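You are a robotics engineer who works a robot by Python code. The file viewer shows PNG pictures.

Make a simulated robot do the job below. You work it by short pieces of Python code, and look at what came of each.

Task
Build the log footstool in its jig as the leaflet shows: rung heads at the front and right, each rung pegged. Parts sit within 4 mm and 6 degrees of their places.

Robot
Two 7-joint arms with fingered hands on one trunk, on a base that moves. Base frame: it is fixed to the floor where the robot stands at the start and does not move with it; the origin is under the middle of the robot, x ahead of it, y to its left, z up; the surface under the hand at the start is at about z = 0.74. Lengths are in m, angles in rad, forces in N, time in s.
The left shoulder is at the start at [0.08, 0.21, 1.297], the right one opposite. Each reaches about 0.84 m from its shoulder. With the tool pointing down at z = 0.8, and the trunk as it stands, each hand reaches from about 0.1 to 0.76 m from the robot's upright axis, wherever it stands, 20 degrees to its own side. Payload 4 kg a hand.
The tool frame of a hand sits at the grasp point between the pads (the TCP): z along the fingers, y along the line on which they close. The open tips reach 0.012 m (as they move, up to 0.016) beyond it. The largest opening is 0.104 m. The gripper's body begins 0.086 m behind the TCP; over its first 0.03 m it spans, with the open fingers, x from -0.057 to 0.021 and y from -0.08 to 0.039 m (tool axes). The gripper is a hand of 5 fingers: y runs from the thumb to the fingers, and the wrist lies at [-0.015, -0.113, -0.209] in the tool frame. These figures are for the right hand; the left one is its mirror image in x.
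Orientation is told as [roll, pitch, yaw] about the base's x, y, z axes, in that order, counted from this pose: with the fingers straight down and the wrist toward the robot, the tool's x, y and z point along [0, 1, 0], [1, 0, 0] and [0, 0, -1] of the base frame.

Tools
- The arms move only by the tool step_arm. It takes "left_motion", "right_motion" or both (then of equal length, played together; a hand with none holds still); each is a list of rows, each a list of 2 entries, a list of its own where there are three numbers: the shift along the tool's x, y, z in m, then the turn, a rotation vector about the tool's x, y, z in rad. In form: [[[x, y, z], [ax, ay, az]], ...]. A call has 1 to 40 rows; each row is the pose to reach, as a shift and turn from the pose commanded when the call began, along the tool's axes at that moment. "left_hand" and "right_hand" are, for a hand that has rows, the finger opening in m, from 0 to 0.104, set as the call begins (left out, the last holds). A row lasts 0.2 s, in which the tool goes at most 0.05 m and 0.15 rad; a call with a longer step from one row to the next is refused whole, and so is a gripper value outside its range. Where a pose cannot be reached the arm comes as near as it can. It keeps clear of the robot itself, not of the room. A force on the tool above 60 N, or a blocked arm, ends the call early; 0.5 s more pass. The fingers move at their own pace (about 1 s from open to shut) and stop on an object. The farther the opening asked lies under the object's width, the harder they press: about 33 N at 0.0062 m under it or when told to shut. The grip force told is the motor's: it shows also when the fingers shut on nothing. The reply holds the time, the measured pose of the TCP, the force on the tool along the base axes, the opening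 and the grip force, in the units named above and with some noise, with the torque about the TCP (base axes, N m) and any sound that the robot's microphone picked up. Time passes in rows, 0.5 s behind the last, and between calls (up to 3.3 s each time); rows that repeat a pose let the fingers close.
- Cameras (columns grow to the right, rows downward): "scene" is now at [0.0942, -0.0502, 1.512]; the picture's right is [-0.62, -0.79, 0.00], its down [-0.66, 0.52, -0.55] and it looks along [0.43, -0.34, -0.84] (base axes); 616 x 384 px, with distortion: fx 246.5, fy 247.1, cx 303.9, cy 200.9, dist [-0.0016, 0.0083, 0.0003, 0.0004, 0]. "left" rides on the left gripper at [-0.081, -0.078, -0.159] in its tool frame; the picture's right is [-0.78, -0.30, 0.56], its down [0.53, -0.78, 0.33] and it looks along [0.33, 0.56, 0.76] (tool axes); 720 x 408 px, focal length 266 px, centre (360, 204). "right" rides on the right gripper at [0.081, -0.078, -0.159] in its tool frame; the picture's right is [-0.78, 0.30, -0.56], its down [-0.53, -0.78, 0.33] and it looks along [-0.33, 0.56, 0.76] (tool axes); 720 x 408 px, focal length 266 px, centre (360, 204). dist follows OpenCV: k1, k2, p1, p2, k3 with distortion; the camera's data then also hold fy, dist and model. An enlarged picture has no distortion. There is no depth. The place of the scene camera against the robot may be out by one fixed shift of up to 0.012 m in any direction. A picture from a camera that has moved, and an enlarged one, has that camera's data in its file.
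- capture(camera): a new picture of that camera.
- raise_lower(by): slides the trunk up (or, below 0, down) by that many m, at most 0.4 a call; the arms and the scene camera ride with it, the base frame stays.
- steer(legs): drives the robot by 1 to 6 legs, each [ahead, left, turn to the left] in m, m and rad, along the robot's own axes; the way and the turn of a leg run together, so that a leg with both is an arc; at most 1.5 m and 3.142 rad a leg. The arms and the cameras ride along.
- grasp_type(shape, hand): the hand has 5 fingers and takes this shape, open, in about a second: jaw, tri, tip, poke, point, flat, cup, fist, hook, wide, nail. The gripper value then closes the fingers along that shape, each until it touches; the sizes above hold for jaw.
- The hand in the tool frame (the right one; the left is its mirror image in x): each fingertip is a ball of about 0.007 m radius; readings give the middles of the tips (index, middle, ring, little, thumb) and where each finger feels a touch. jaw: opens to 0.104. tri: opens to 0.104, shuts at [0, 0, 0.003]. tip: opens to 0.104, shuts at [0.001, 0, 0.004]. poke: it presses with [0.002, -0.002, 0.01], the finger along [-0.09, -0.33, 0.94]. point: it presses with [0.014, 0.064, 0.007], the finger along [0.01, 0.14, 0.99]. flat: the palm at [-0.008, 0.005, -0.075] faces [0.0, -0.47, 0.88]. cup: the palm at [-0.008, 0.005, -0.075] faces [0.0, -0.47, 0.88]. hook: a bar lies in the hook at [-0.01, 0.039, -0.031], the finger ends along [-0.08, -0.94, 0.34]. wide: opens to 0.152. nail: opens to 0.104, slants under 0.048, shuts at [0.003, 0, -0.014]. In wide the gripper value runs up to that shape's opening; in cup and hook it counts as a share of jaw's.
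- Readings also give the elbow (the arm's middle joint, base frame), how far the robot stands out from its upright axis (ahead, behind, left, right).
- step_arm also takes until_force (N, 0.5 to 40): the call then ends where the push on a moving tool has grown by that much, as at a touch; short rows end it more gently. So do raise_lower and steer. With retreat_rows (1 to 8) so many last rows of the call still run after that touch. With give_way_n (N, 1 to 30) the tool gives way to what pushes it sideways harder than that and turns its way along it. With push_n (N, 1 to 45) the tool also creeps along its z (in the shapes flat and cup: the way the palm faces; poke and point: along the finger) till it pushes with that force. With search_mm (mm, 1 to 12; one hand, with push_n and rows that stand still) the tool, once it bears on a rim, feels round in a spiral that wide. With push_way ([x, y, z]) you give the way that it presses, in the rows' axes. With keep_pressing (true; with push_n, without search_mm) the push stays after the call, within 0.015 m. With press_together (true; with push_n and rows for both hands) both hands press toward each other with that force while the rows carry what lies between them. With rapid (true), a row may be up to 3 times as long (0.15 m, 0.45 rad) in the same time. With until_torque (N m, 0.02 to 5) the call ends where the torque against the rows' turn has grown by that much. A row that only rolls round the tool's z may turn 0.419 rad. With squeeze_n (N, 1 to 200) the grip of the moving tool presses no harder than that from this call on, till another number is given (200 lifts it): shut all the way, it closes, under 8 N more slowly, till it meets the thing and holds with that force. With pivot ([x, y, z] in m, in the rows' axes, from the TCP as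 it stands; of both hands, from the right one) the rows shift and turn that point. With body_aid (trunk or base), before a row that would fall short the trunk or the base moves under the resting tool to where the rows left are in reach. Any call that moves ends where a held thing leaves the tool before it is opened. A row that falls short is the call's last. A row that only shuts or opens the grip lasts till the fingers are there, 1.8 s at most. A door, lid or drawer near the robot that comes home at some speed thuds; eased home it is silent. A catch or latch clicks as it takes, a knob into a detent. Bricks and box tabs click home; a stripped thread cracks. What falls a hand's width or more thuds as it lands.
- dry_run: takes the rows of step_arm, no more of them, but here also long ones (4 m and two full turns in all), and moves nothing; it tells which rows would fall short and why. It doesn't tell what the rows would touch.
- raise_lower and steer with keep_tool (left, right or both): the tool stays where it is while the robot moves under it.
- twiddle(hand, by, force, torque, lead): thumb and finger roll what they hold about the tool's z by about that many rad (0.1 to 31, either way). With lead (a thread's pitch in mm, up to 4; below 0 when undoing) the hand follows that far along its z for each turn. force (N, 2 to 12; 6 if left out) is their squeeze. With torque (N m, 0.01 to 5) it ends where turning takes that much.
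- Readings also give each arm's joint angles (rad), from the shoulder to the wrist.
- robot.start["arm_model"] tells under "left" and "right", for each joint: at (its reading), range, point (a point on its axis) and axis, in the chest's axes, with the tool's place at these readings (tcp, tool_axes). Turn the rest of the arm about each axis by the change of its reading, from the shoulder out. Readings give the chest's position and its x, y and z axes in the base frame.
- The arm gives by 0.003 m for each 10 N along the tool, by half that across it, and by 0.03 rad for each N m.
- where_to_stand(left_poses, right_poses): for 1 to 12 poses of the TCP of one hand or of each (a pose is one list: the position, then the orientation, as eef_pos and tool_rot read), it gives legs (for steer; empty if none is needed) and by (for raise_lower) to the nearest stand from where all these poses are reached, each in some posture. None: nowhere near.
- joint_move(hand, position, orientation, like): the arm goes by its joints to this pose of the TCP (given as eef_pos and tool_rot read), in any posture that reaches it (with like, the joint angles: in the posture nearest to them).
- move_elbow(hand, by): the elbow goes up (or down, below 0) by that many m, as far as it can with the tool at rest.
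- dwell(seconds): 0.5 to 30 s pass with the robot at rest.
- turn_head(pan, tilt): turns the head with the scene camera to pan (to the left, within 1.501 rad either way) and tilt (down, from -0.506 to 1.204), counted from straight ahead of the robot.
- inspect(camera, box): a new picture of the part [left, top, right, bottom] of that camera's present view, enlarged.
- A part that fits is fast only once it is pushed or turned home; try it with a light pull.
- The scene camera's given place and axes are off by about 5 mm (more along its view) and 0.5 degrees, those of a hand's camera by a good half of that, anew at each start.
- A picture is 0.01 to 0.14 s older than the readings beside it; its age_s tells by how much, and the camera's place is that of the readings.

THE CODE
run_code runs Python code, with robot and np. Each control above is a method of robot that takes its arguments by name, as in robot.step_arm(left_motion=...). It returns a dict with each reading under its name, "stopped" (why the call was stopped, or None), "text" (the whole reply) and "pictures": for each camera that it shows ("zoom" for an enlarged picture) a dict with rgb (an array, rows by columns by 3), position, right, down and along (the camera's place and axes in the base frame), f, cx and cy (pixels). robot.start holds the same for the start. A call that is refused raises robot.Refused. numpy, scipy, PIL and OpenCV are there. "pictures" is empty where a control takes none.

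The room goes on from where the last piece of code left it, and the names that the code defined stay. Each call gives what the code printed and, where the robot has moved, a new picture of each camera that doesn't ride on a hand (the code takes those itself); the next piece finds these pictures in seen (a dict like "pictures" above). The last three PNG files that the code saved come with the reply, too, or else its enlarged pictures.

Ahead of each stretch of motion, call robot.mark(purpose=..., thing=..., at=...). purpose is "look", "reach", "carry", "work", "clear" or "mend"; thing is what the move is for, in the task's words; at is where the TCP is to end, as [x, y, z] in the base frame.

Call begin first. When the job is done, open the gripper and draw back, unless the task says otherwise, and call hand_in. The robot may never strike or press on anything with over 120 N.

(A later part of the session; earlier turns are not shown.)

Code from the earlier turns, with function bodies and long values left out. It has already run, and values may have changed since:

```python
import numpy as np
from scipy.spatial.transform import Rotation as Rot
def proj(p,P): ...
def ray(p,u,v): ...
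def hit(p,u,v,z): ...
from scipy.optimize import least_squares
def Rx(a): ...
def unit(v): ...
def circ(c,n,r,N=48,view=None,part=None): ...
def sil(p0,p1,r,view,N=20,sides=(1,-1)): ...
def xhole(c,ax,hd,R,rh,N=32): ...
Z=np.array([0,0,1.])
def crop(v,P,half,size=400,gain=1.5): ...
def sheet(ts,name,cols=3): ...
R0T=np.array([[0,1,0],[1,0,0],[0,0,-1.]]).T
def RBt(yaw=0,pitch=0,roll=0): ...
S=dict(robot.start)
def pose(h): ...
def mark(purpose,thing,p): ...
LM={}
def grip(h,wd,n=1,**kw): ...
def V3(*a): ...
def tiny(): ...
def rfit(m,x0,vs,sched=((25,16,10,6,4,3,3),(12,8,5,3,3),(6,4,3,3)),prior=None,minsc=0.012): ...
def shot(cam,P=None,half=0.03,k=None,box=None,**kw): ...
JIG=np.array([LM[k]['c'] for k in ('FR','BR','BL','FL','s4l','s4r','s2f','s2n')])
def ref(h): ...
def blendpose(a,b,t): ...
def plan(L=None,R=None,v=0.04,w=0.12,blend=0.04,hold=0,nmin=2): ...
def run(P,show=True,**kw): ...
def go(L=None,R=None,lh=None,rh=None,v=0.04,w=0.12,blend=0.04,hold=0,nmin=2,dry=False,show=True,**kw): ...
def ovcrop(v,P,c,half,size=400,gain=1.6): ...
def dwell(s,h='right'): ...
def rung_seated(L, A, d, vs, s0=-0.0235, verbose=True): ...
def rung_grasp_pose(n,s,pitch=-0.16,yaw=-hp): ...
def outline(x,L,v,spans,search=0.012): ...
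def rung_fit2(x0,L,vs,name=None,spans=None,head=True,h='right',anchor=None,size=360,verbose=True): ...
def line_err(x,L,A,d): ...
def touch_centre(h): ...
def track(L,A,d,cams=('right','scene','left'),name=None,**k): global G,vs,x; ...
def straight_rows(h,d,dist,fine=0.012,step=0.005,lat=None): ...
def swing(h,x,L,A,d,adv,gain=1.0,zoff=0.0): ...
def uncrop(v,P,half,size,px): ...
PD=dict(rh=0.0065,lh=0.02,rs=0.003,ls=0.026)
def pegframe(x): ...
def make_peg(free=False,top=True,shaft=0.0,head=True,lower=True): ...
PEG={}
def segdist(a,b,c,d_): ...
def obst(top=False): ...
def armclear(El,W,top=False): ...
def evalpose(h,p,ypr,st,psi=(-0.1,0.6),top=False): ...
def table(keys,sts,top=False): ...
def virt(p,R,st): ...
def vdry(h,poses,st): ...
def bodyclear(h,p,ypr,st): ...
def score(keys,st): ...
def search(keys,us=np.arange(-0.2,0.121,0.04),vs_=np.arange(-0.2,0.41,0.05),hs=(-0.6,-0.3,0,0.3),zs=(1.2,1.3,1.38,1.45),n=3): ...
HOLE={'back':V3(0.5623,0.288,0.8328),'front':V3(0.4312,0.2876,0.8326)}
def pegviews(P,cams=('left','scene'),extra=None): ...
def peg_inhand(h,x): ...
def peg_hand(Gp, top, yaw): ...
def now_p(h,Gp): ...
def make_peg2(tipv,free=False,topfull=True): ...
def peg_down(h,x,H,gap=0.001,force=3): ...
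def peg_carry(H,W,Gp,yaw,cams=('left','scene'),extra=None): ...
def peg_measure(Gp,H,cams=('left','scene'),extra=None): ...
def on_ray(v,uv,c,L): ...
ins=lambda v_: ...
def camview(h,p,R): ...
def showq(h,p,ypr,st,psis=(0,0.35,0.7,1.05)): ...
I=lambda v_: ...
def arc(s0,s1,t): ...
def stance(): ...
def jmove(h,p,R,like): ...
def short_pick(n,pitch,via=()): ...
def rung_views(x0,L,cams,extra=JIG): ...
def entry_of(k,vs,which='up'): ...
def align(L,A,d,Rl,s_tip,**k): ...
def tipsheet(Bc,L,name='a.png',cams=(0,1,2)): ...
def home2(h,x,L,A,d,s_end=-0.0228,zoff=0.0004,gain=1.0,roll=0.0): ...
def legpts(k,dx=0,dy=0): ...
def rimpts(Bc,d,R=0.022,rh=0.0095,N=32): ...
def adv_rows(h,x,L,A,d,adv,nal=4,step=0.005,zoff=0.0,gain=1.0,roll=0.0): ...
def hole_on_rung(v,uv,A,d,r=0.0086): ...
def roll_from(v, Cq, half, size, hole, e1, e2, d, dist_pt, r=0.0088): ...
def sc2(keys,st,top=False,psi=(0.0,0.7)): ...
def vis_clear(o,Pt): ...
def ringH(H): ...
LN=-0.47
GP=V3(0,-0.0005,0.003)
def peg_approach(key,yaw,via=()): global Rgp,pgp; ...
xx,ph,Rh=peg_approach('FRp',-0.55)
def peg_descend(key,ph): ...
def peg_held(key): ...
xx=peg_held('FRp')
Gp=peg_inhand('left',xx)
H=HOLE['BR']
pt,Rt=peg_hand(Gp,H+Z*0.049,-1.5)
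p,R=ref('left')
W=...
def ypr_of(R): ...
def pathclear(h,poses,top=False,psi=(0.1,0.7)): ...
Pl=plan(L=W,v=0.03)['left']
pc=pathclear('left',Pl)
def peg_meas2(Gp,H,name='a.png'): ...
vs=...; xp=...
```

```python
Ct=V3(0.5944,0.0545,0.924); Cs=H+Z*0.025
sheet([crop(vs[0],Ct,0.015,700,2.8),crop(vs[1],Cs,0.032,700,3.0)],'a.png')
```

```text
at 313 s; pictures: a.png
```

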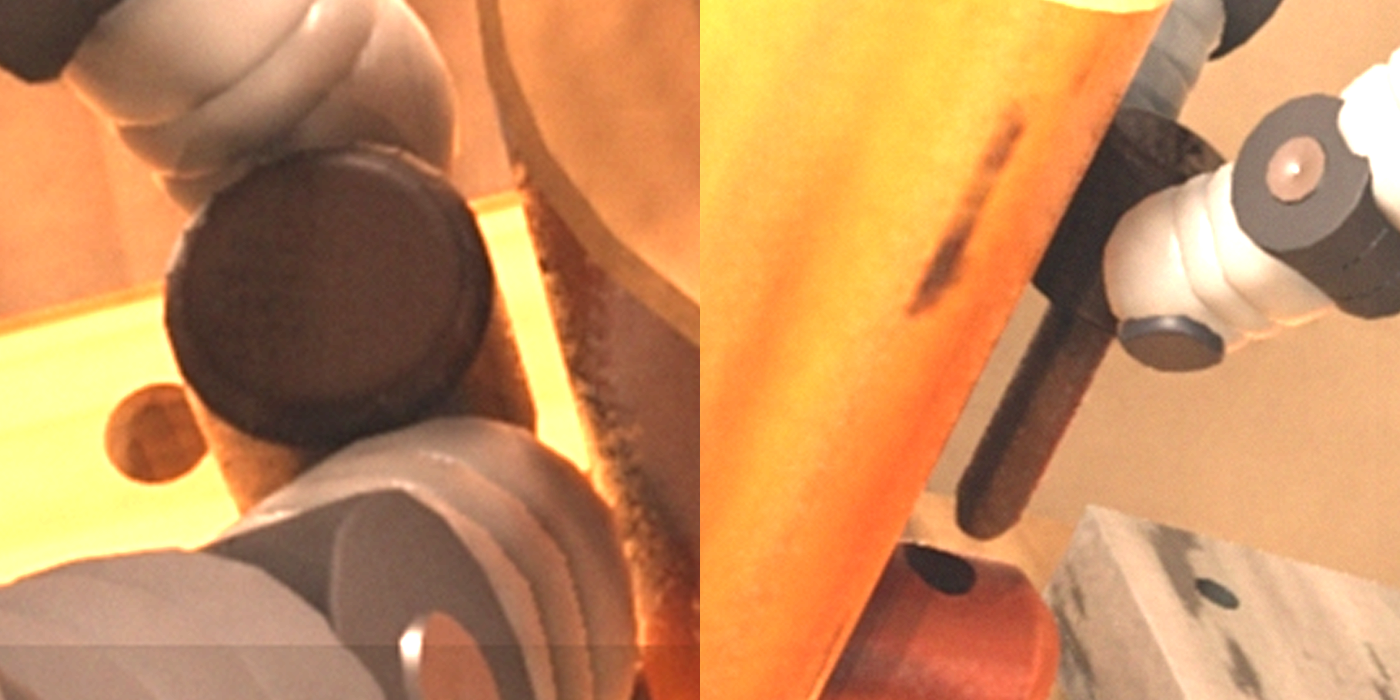

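```python
def peg_click(vs,Ct,Cs,top_l,top_r,sh1,sh2,tip,hole,tv=0.0,x0=None):
    uL=uncrop(vs[0],Ct,0.015,700,top_l); U=[uncrop(vs[1],Cs,0.032,700,q) for q in (top_r,sh1,sh2,tip,hole)]
    def dist(v,u,P_): return np.cross(P_-v['position'],ray(v,*u))
    def rs(y):
        c,a=pegframe(y); r=[dist(vs[0],uL,c-a*0.001)/0.0002,dist(vs[1],U[0],c-a*0.0005)/0.0005]
        n=unit(np.cross(a,c-vs[1]['position']))
        for u in U[1:3]: r.append([ray(vs[1],*u)@n*np.linalg.norm(c-vs[1]['position'])/0.0002])
        r.append(dist(vs[1],U[3],c-a*y[5])/0.0004); r.append([(y[3]-x0[3])/0.02,(y[4]-x0[4])/0.06]); return np.concatenate(r)
    s=least_squares(rs,np.r_[x0,0.042],x_scale=0.001); c,a=pegframe(s.x); hh=hit(vs[1],*U[4],H[2])
    print('peg',s.x,'cost',round(s.cost,1),'tip-hole',np.round((c-a*s.x[5]-H)*1000,1),'hole ray miss',np.round(dist(vs[1],U[4],H)*1000,1)); return s.x
y=peg_click(vs,Ct,Cs,(330,296),(460,148),(383,322),(291,503),(281,533),(241,568),x0=now_p('left',Gp))
vq=vs[0]; print(proj(vq,HOLE['BL'])); c,a=pegframe(y)
PD['L']=0.043; PD['rs']=0.003
m=make_peg2(vs[1:]); sheet([ovcrop(v,np.vstack([m(y,v)[0],ringH(H),circ(H+V3(0.0105,0,-0.0088),V3(1,0,0),0.0088,24)[0],circ(V3(*LM['BR']['c'][:2],0.9445),Z,0.022,48)[0]]),H+Z*0.022,0.034,600,2.3) for v in vs],'a.png',2)
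```

```text
peg [ 0.5945  0.0534  0.9278 -0.0004 -0.0197  0.0423] cost 1.4 tip-hole [ 0.  -3.1  6.6] hole ray miss [ 0.  -0.2 -0.3]
[1522.9254 4005.9581]
at 313 s; pictures: a.png
```

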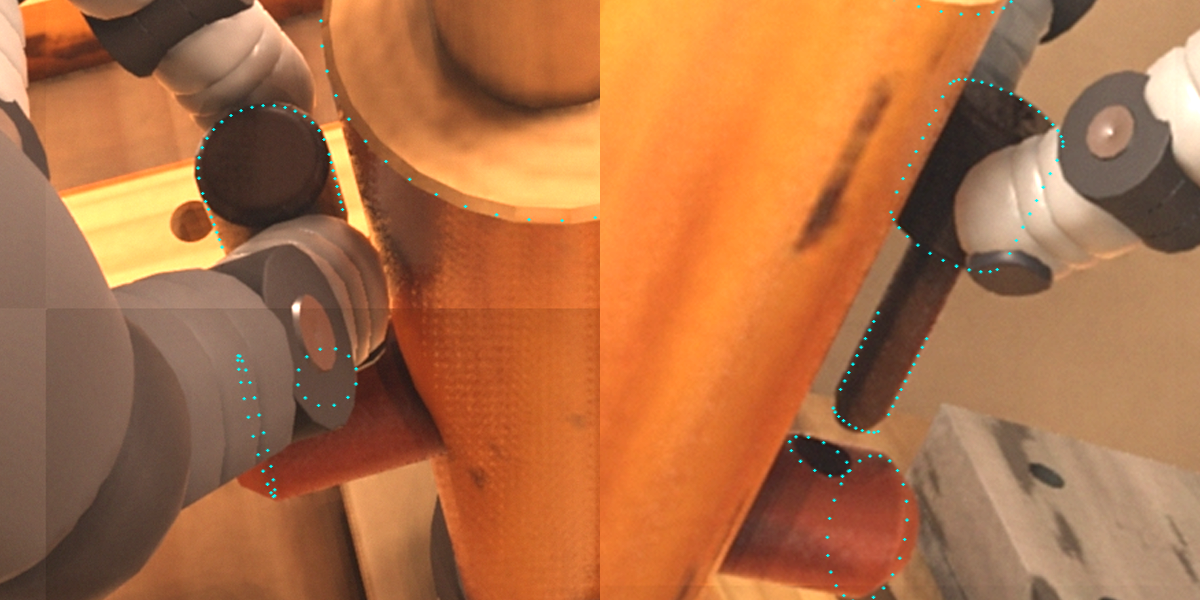

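```python
PD['L']=0.0425
Gp=peg_inhand('left',y); print(Gp)
r0=ref('left'); p,R=pose('left'); print(r0[0]-p)
tg=r0[0]+V3(0.0,0.0031,-0.0035)-(r0[0]-p)*0.5; mark('carry','peg',tg-Z*0.025)
go(L=[(tg,r0[1])],v=0.004,nmin=3)
def peg_look(Gp,H):
    global vs,Ct,Cs,xp
    xp=now_p('left',Gp); vh=shot('left',box=[200,0,720,408],k=5,verbose=False); vr=shot('right',box=[60,0,420,330],k=6,verbose=False); vs=[vh,vr]
    c,a=pegframe(xp); print('marks',[len(v['M']['obs']) for v in vs],'by arm: tip-hole',np.round((c-a*PD['L']-H)*1000,1)); Ct=c-Z*0.003; Cs=H+Z*0.025; m=make_peg2(vs[1:])
    sheet([ovcrop(vs[0],m(xp,vs[0])[0][::2],Ct,0.015,700,2.8),ovcrop(vs[1],np.vstack([m(xp,vs[1])[0][::2],ringH(H)]),Cs,0.032,700,3.0)],'a.png')
peg_look(Gp,H)
```

```text
(array([-0.0042,  0.0007, -0.0047]), array([-0.4721,  0.1049, -0.8753]))
[0.0007 0.0007 0.    ]
t=313.9  {'left_touch': [[-0.0008, 0.0073, 0.0032], None, None, None, [-0.0009, -0.0068, 0.0032]]}
   l [0.5952 0.0565 0.919 ] ypr [-1.496 -0.108 -0.478] F [-0.2  0.5  0.1] M [ 0.03 -0.02  0.01] w 0.0134 g 8.8 elb [0.46 0.39 1.07]
     off target (mm) [-1.2 -0.6  0.8]
marks [7, 5] by arm: tip-hole [-0.9 -0.3  3.7]
at 314 s; pictures: scene, a.png
```

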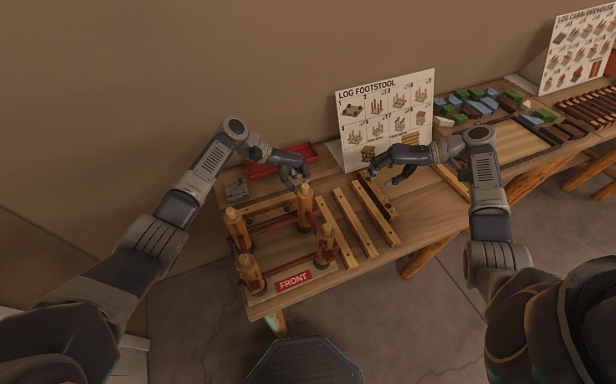

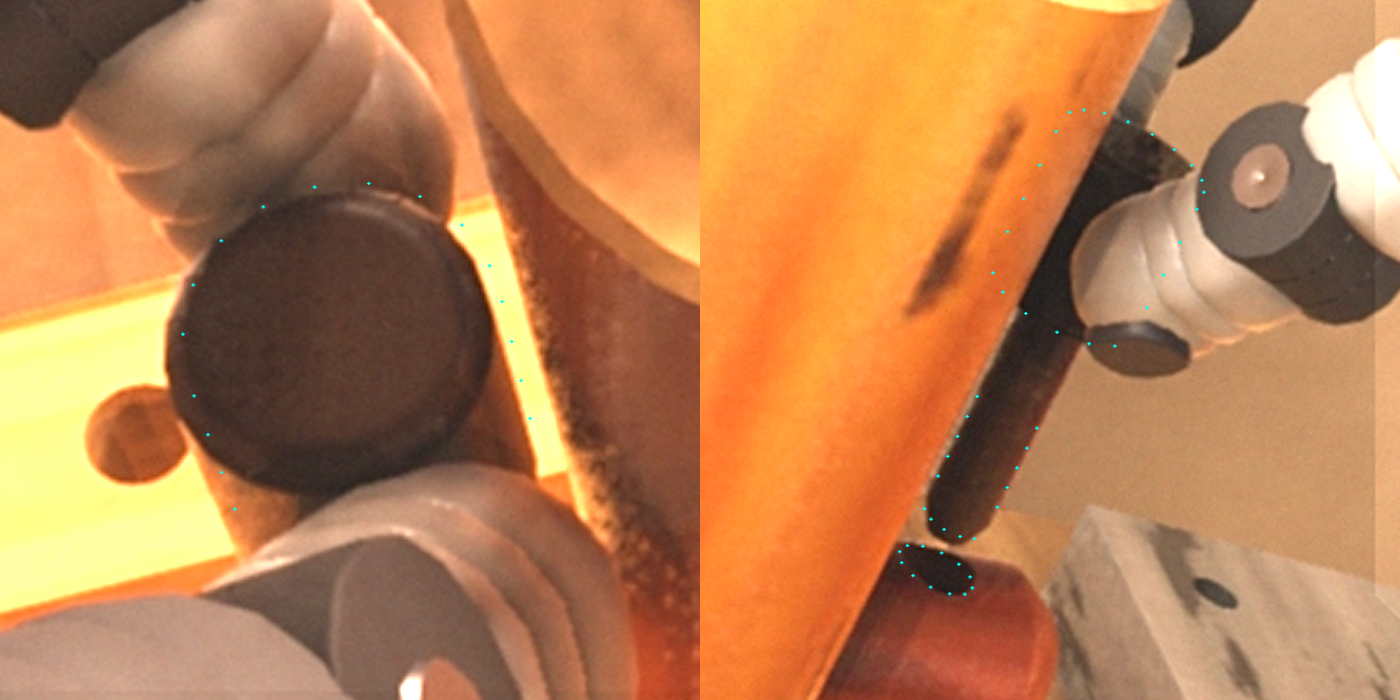

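```python
y=xp.copy(); y[0]+=0.0005; y[1]+=0.0004
r=peg_down('left',y,H,gap=0.0008)
peg_look(Gp,H)
```

```text
t=315.7  {'left_touch': [[-0.0007, 0.0072, 0.0026], None, None, None, [-0.0004, -0.0073, 0.0034]]}
   l [0.5945 0.0565 0.8902] ypr [-1.496 -0.108 -0.478] F [ 0.5 -0.2  0.3] M [-0.01 -0.    0.02] w 0.0134 g 9.3 elb [0.46 0.39 1.07]
     off target (mm) [-1.8 -0.2  0.7]
marks [7, 5] by arm: tip-hole [ -1.7  -0.3 -25.1]
at 316 s; pictures: scene, a.png
```

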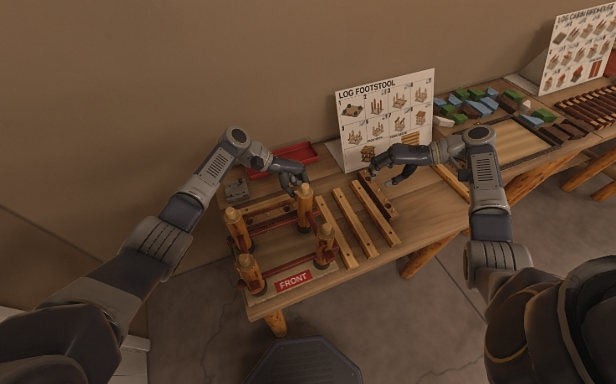

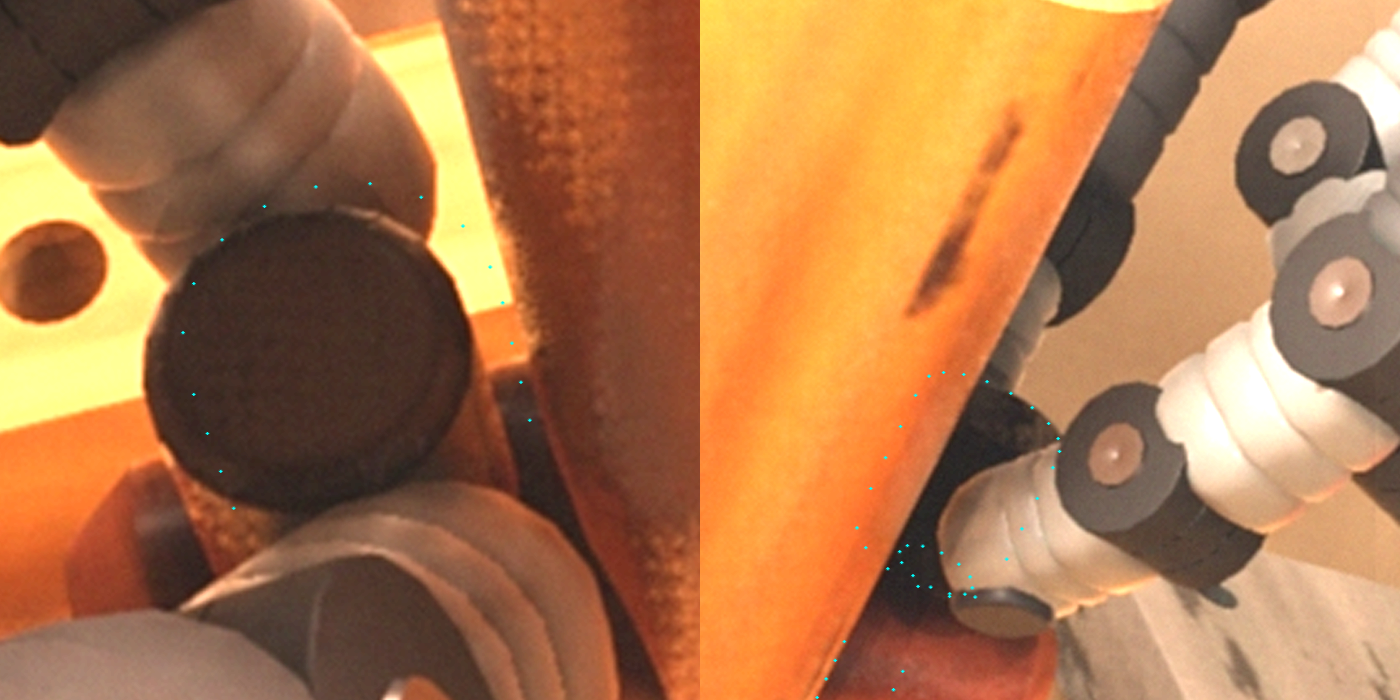

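```python
r0=ref('left'); mark('clear','peg',r0[0]+V3(0.025,0,0.014))
run({'left':[r0,(r0[0]+V3(0.002,0,0.001),r0[1]),(r0[0]+V3(0.012,0,0.006),r0[1]),(r0[0]+V3(0.028,0.002,0.014),r0[1])]},left_hand=0.026)
vr=shot('right',box=[60,0,420,330],k=6,verbose=False); vh=shot('left',box=[200,0,720,408],k=5,verbose=False)
sheet([crop(v,H+Z*0.003,0.03,450,2.6) for v in (vh,vr)],'b.png'); vBR=[vh,vr]
Rm_=RBt(-0.7,-0.11,LN)
xx,ph,Rh=peg_approach('BRp',-0.15,via=[(V3(0.73,0.14,0.895),Rm_,0.05)]); print(S['left_joint angles'])
```

```text
t=318.5  
   l [0.6241 0.0583 0.904 ] ypr [-1.497 -0.108 -0.475] F [ 0.2 -0.5  0.6] M [ 0.04 -0.07  0.01] w 0.0272 g 0.1 elb [0.47 0.37 1.1 ]
     off target (mm) [ 0.7 -0.2  0.1]
t=322.4  
   l [0.8198 0.2065 0.8089] ypr [-0.149 -0.112 -0.47 ] F [0.5 0.2 0.1] M [-0.01 -0.01 -0.02] w 0.0272 g 0.1 elb [0.43 0.44 1.03]
     off target (mm) [ 0.3 -0.7  0.8]
  inliers [(20, 50), (22, 50)]
marks 1 8 peg [0.8195 0.2064 0.7891 0.003  0.0423] hand by camera [0.8197 0.2056 0.8102] by arm [0.8198 0.2065 0.8089]
[0.298, 0.782, -0.637, 0.611, 0.923, -0.499, 0.014]
at 322 s; pictures: scene, b.png, a.png
```

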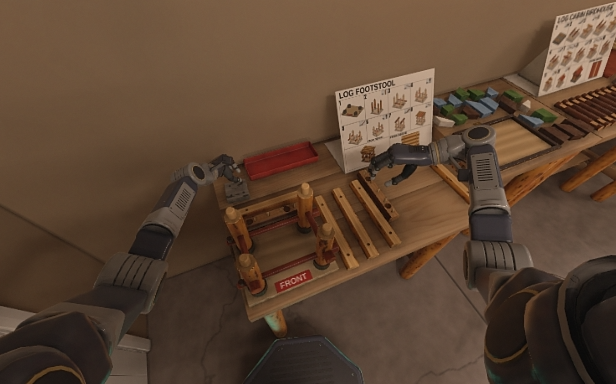

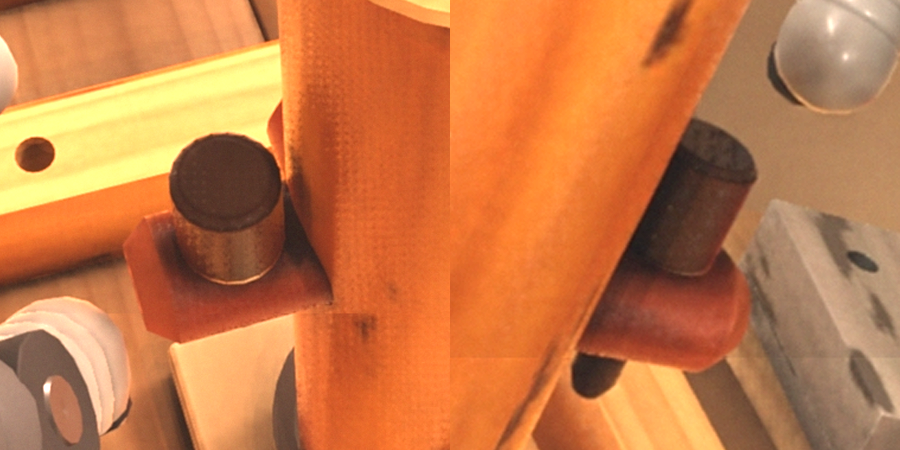

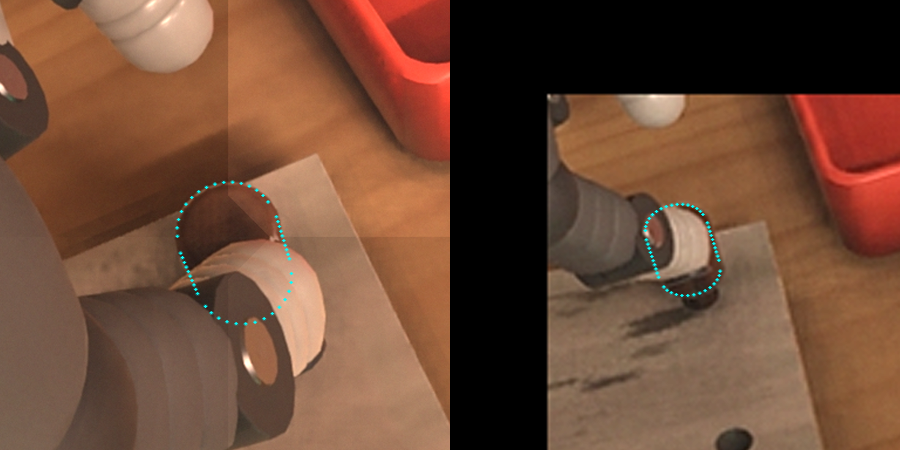

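```python
e,tgt=peg_descend('BRp',ph)
if abs(e[0])<0.0012 and abs(e[1])<0.002 and abs(e[2])<0.002:
    grip('left',0.0,squeeze_n=9); xx=peg_held('BRp'); Gp=peg_inhand('left',xx); print(Gp)
```

```text
t=324.0  
   l [0.8196 0.2083 0.7846] ypr [-0.148 -0.113 -0.471] F [ 0.1  0.2 -0.3] M [-0.   -0.03 -0.01] w 0.0272 g 0.0 elb [0.43 0.44 1.04]
     off target (mm) [0.1 0.1 1.1]
peg minus pinch point (tool, mm) [ 0.4 -0.2  1. ]
t=325.5  {'left_mean force': [-0.02, 0.13, 0.18], 'left_touch': [[-0.0014, 0.0057, 0.0038], None, None, None, [-0.0002, -0.008, 0.0029]]}
   l [0.82   0.208  0.7842] ypr [-0.151 -0.114 -0.47 ] F [ 0.4 -0.1  1.8] M [0.   0.   0.01] w 0.0103 g 8.8 elb [0.43 0.43 1.04]
  inliers [(23, 34), (25, 34)]
[0.8189 0.2058 0.7882 0.048  0.0281]
(array([-0.0039, -0.0003, -0.0026]), array([-0.4859,  0.1484, -0.8613]))
at 326 s; pictures: scene, a.png
```

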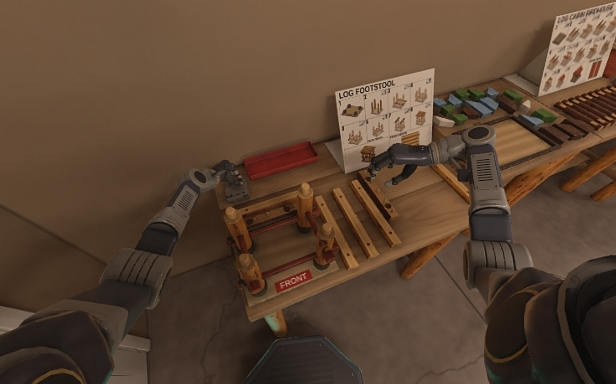

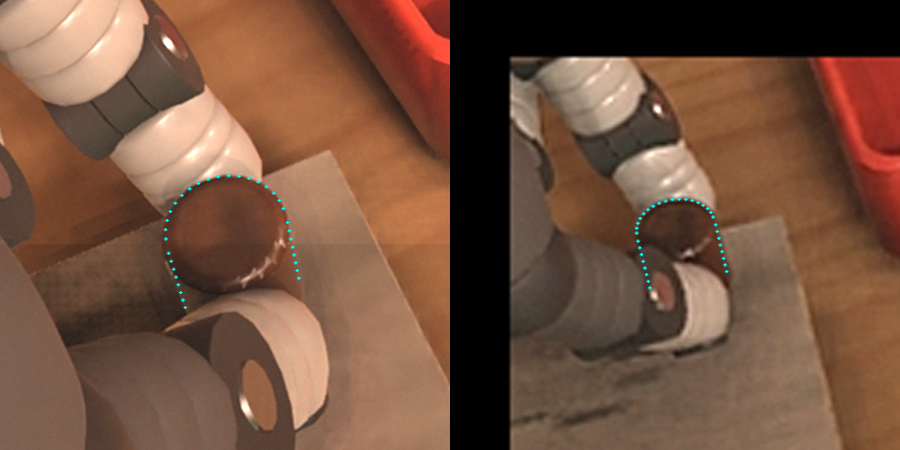

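```python
xx[3:5]*=0.4; Gp=peg_inhand('left',xx); H=HOLE['BL']
pt,Rt=peg_hand(Gp,H+V3(0.003,0,0.050),-1.48); print(pt,ypr_of(Rt)); p,R=ref('left')
W=[(p+Z*0.05,R,0.012),(V3(0.69,0.245,0.905),blendpose((p,R),(pt,Rt),0.85)[1],0.03),(pt+V3(0.022,0,0.004),Rt,0.012),(pt,Rt)]
r=go(L=W+[(pt-Z*0.035,Rt)],dry=True); Pl=plan(L=W,v=0.03)['left']; pc=pathclear('left',Pl); print(pc)
if np.nanmin(pc[0])>0.015 and 'every row is in reach' in r['text']:
    mark('carry','peg',pt-Z*0.032); i0=[i for i,q in enumerate(Pl) if q[0][2]>p[2]+0.016][0]
    run({'left':[(p+Z*0.003,R),(p+Z*0.010,R)]+Pl[i0:]})
    peg_look(Gp,H)
else: tiny()
```

```text
[0.5991 0.2561 0.9252] [-1.4779 -0.128  -0.4874]
dry 17 rows: every row is in reach
left 
[[0.057 0.061 0.07  0.083 0.096 0.107 0.116 0.124 0.13  0.135 0.139 0.141 0.14  0.139 0.137 0.135 0.134]
 [1.4   1.418 1.398 1.355 1.29  1.19  1.086 0.98  0.875 0.771 0.67  0.572 0.48  0.415 0.375 0.38  0.383]]
t=330.1  {'left_touch': [[-0.0012, 0.0047, 0.0047], None, None, None, [0.0002, -0.0083, 0.003]]}
   l [0.599  0.2586 0.9259] ypr [-1.481 -0.13  -0.492] F [-0.1  0.4  0.3] M [-0.    0.01  0.01] w 0.01 g 8.4 elb [0.42 0.5  1.04]
     off target (mm) [-0.1  2.5  0.7]
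marks [5, 5] by arm: tip-hole [2.7 2.4 8.2]
at 330 s; pictures: scene, a.png
```

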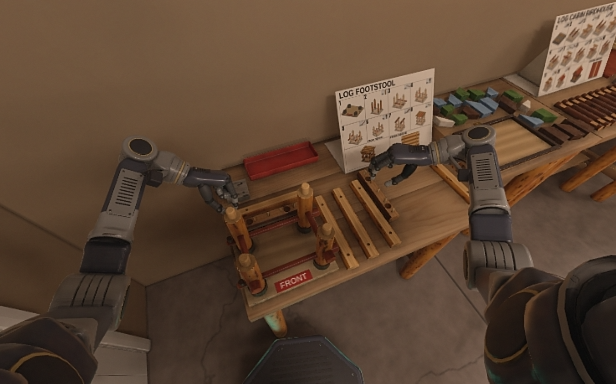

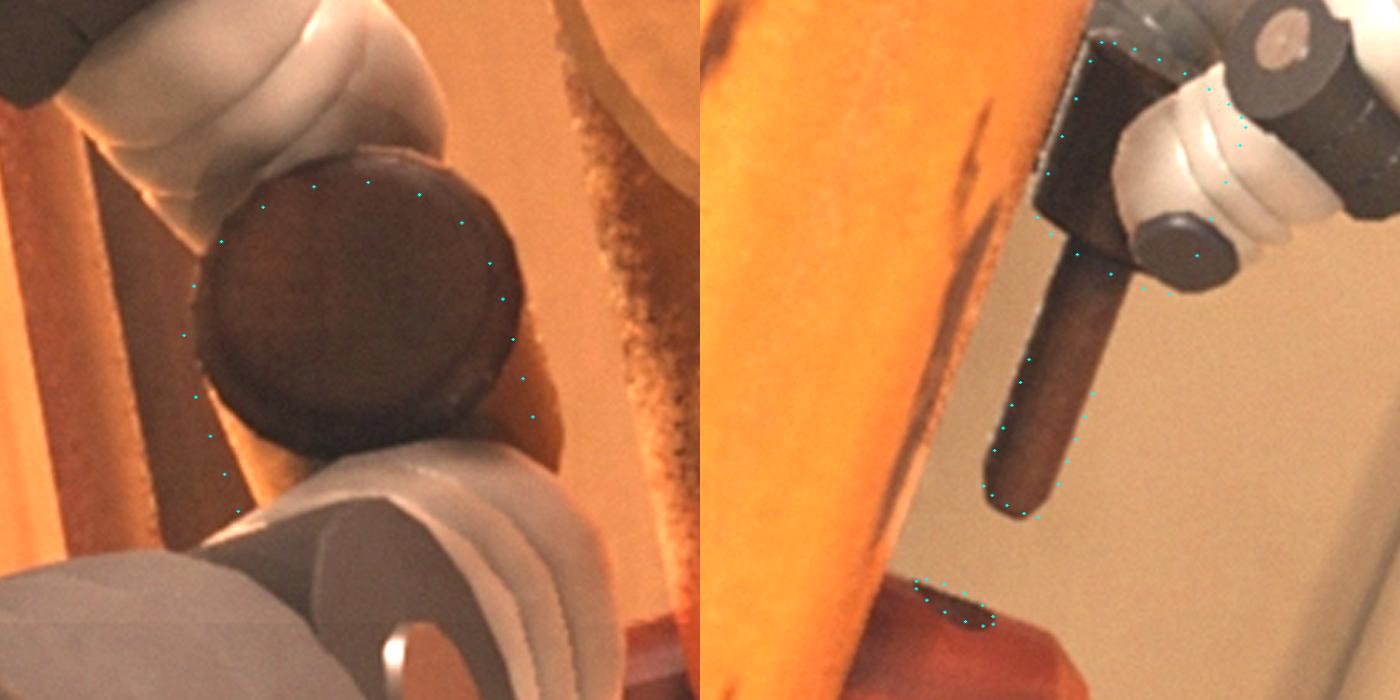

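```python
y=peg_click(vs,Ct,Cs,(358,300),(465,74),(392,278),(318,481),(309,516),(253,606),x0=xp)
m=make_peg2(vs[1:]); sheet([ovcrop(v,np.vstack([m(y,v)[0],ringH(H),circ(H+V3(0.0105,0,-0.0088),V3(1,0,0),0.0088,24)[0],circ(V3(*LM['BL']['c'][:2],0.9445),Z,0.022,48)[0],sil(H+V3(-0.02,0,-0.0088),H+V3(0.01,0,-0.0088),0.0088,v,12)[0]]),H+Z*0.022,0.034,600,2.3) for v in vs],'a.png',2)
```

```text
peg [ 0.5957  0.2587  0.9309 -0.003  -0.0089  0.0431] cost 0.4 tip-hole [2.3 1.9 8.6] hole ray miss [-0.6  0.3  0.1]
at 330 s; pictures: a.png
```

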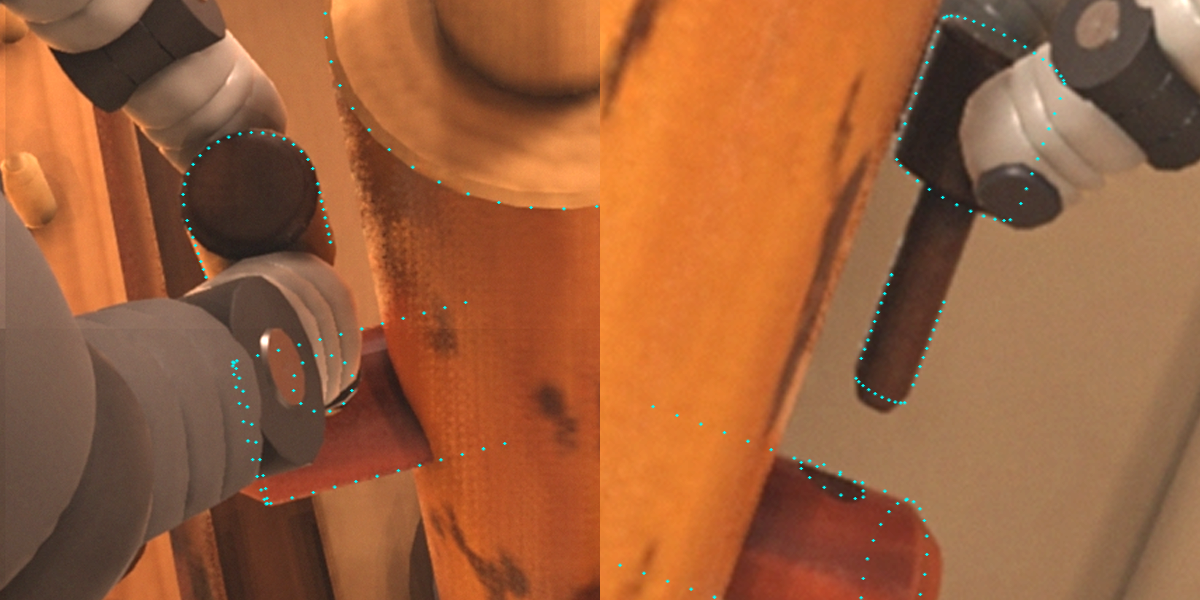

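```python
Gp=peg_inhand('left',y); r0=ref('left'); p,R=pose('left'); print(r0[0]-p)
tg=r0[0]+V3(-0.0021,-0.0020,-0.005)-(r0[0]-p)*0.5; mark('carry','peg',tg-Z*0.025)
go(L=[(tg,r0[1])],v=0.004,nmin=3)
peg_look(Gp,H)
```

```text
[ 0.0001 -0.0012 -0.0003]
t=331.1  {'left_touch': [[-0.0011, 0.0051, 0.0041], None, None, None, [-0.0009, -0.0083, 0.0029]]}
   l [0.5987 0.2565 0.9205] ypr [-1.481 -0.13  -0.492] F [ 0.6  0.3 -0.7] M [ 0.02  0.02 -0.02] w 0.01 g 9.5 elb [0.42 0.5  1.04]
     off target (mm) [ 1.8  0.6 -0.2]
marks [5, 5] by arm: tip-hole [ 2.1 -0.2  3.8]
at 331 s; pictures: scene, a.png
```

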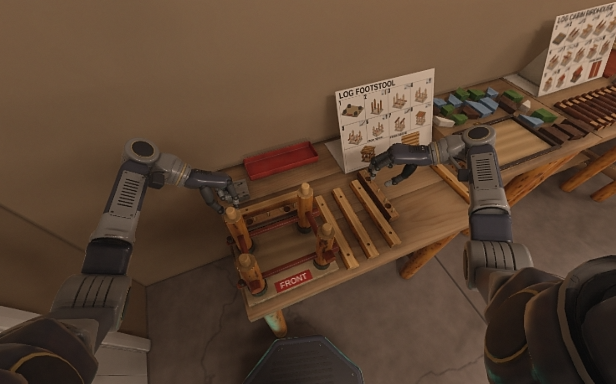

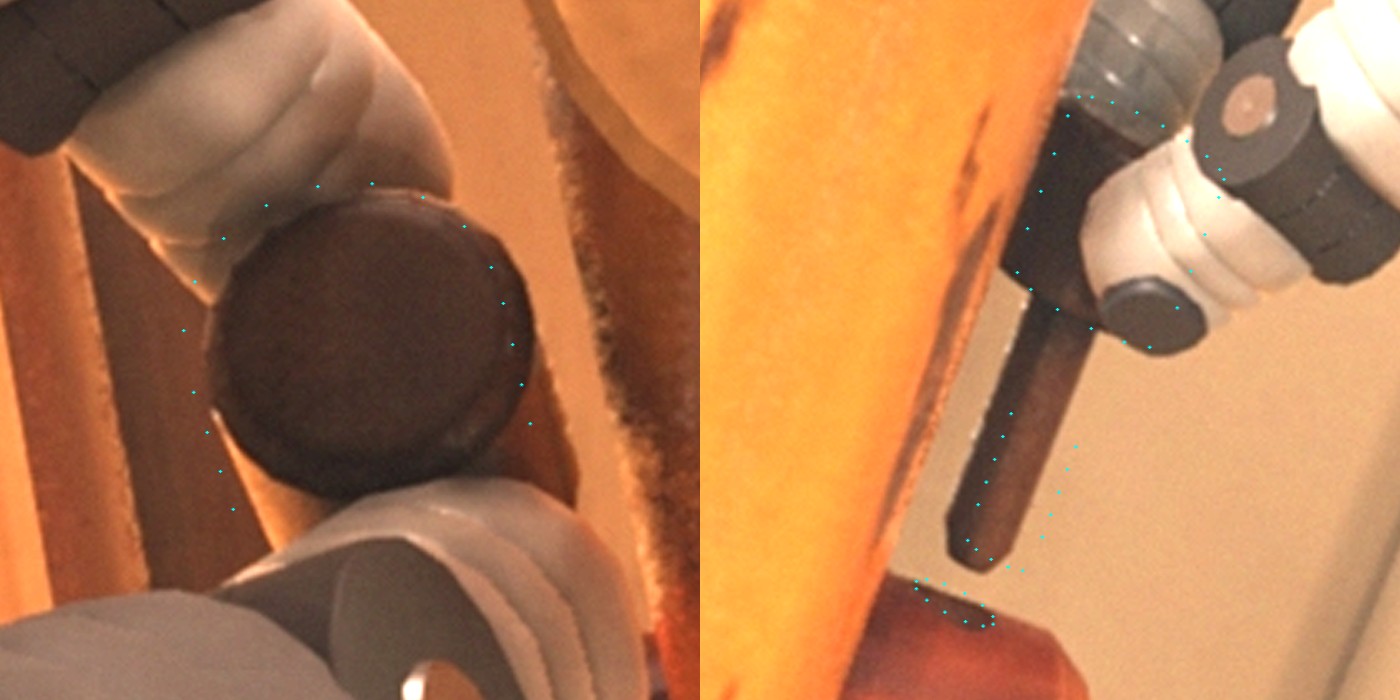

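```python
y=peg_click(vs,Ct,Cs,(370,343),(434,138),(364,313),(280,535),(270,569),(253,606),x0=xp)
m=make_peg2(vs[1:]); sheet([ovcrop(v,np.vstack([m(y,v)[0],ringH(H),circ(V3(*LM['BL']['c'][:2],0.9445),Z,0.022,48)[0],sil(H+V3(-0.02,0,-0.0088),H+V3(0.01,0,-0.0088),0.0088,v,12)[0]]),H+Z*0.022,0.034,600,2.3) for v in vs],'a.png',2)
```

```text
peg [ 0.5944  0.2575  0.9251 -0.0021  0.0098  0.0428] cost 0.7 tip-hole [0.3 0.8 3. ] hole ray miss [-0.6  0.3  0.1]
at 331 s; pictures: a.png
```

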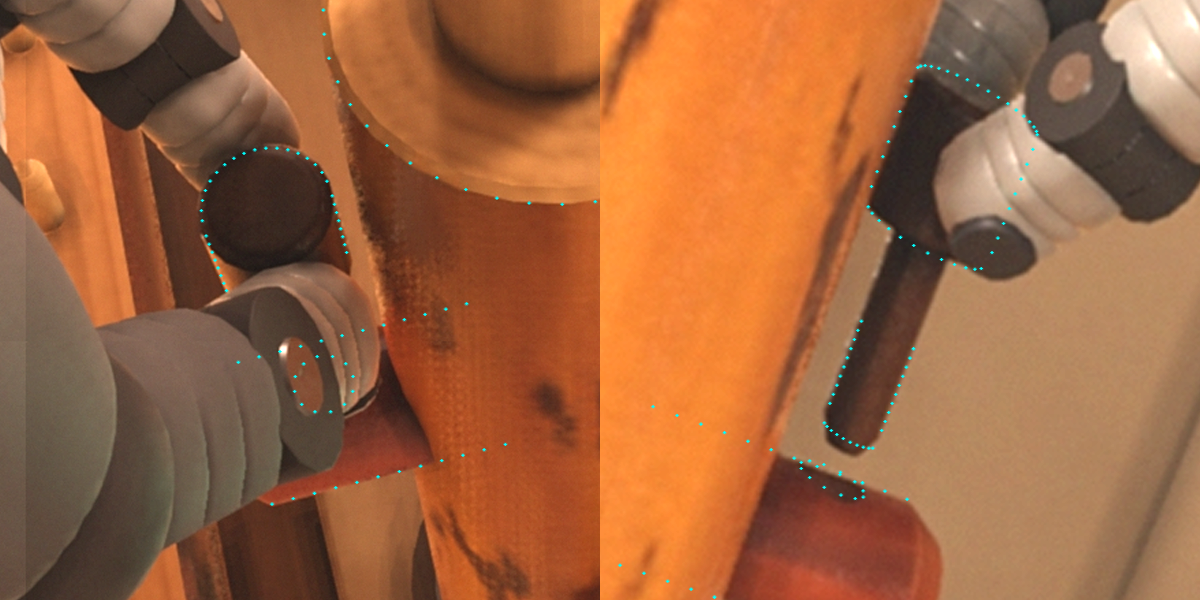

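```python
Gp=peg_inhand('left',y)
r=peg_down('left',y,H,gap=0.0006)
peg_look(Gp,H)
```

```text
t=332.5 STOPPED: stopped in row 5 (left hand): the force on the tool changed by as much as was asked; the commanded pose now lies on the row's line, as far along as the tool got {'left_touch': [[-0.0011, 0.006, 0.0037], None, None, None, [-0.0015, -0.0083, 0.0034]], 'stopped in row 5 (left hand)': "the force on the tool changed by as much as was asked; the commanded pose now lies on the row's line, as far along as the tool got"}
   l [0.5976 0.2539 0.9125] ypr [-1.481 -0.13  -0.492] F [ 0.  -0.4 -0.2] M [-0.01  0.01 -0.03] w 0.01 g 8.8 elb [0.41 0.5  1.04]
     off target (mm) [-0.  -1.6 20.8]
marks [6, 5] by arm: tip-hole [-0.9 -1.9 -4.7]
at 333 s; pictures: scene, a.png
```

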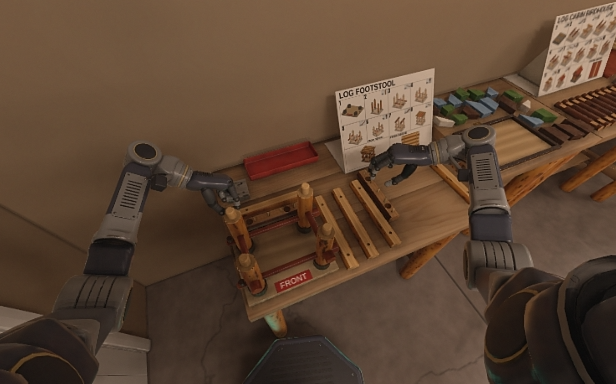

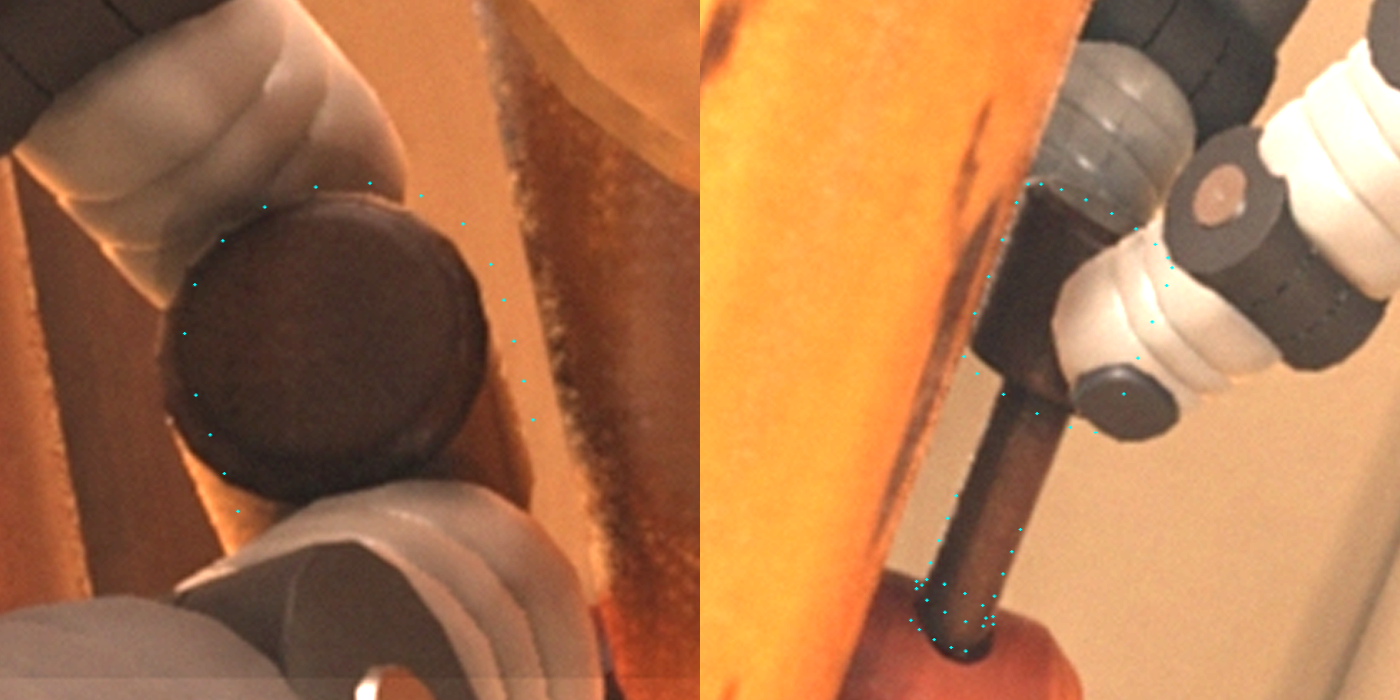

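```python
Ch=H-Z*0.004
sheet([crop(vs[1],Ch,0.016,700,3.0),crop(vs[0],Ch,0.022,700,2.6)],'a.png',2)
y2=peg_click(vs,Ct,Cs,(323,347),(393,222),(337,397),(272,572),(248,645),(253,606),x0=xp)
```

```text
peg [ 0.5941  0.2559  0.9174 -0.0023  0.0046  0.0421] cost 3.3 tip-hole [ 0.1 -0.9 -4. ] hole ray miss [-0.6  0.3  0.1]
at 333 s; pictures: a.png
```

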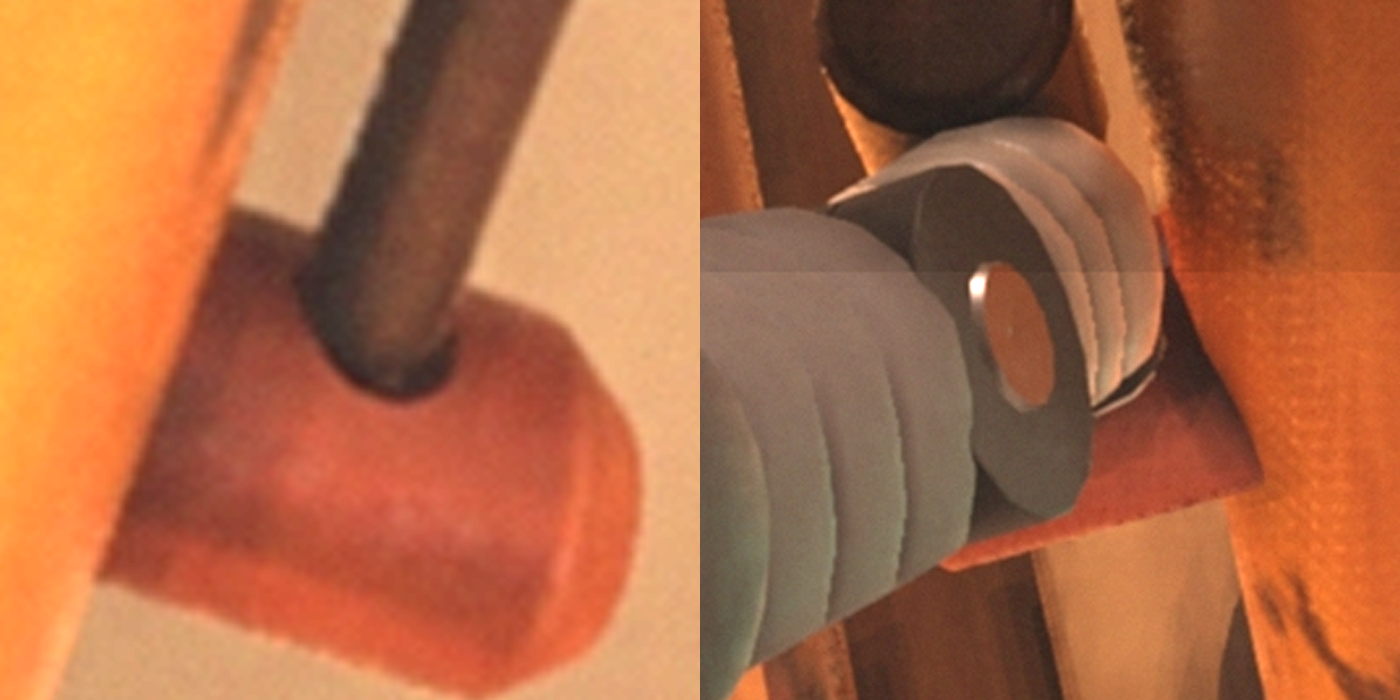

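```python
AX=V3(0.5938,0.2565,0.8702)
def holering(AX,rho,N=24,rh=0.0037):
    return xhole(AX,V3(1,0,0),Rx(rho)@Z,0.0088,rh,N)[0]
ts=[ovcrop(vs[1],np.vstack([holering(AX,rho),sil(AX-V3(0.008,0,0),AX+V3(0.01,0,0),0.0088,vs[1],8)[0]]),Ch,0.016,400,3.0) for rho in (0.25,0.35,0.45)]
c,a=pegframe(y2)
for tl in (0.0,-0.06,0.06):
    yy=y2.copy(); yy[3]=tl; c,a=pegframe(yy); ts.append(ovcrop(vs[0],np.vstack([circ(c-a*0.001,a,0.007,40)[0],circ(c-a*0.0158,a,0.007,40)[0]]),c-Z*0.007,0.013,400,2.8))
sheet(ts,'a.png',3)
```

```text
at 333 s; pictures: a.png
```

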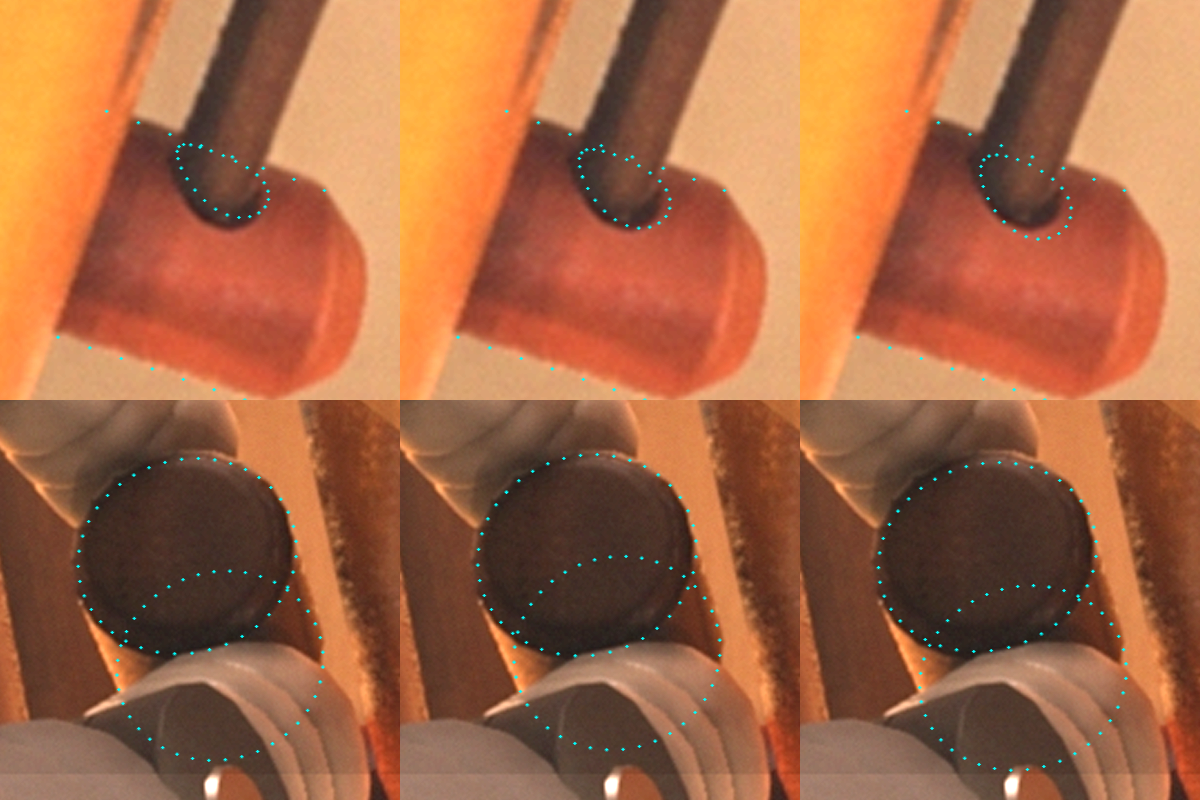

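```python
y2[3]=-0.06; Gp=peg_inhand('left',y2); c,a=pegframe(y2)
r0=ref('left'); D=Rx(0.06); p1=c+D@(r0[0]-c)+V3(-0.0002,0.0005,0.0); R1=D@r0[1]
mark('mend','peg',p1); go(L=[(p1,R1)],v=0.003,w=0.02,nmin=4,until_force=3)
peg_look(Gp,H)
sheet([crop(vs[1],Ch,0.016,500,3.0),ovcrop(vs[1],np.vstack([holering(AX,0.0),sil(AX-V3(0.008,0,0),AX+V3(0.01,0,0),0.0088,vs[1],8)[0]]),Ch,0.016,500,3.0)],'b.png',2)
```

```text
t=334.6  {'left_touch': [[-0.0004, 0.0062, 0.0042], None, None, None, [0.0012, -0.0086, 0.0036]]}
   l [0.5966 0.2543 0.9124] ypr [-1.48  -0.07  -0.483] F [0.1 0.6 0. ] M [ 0.01 -0.01 -0.01] w 0.01 g 9.2 elb [0.42 0.5  1.04]
     off target (mm) [-0.8 -0.4  0. ]
marks [5, 5] by arm: tip-hole [-0.7 -0.6 -4.4]
at 335 s; pictures: scene, a.png, b.png
```

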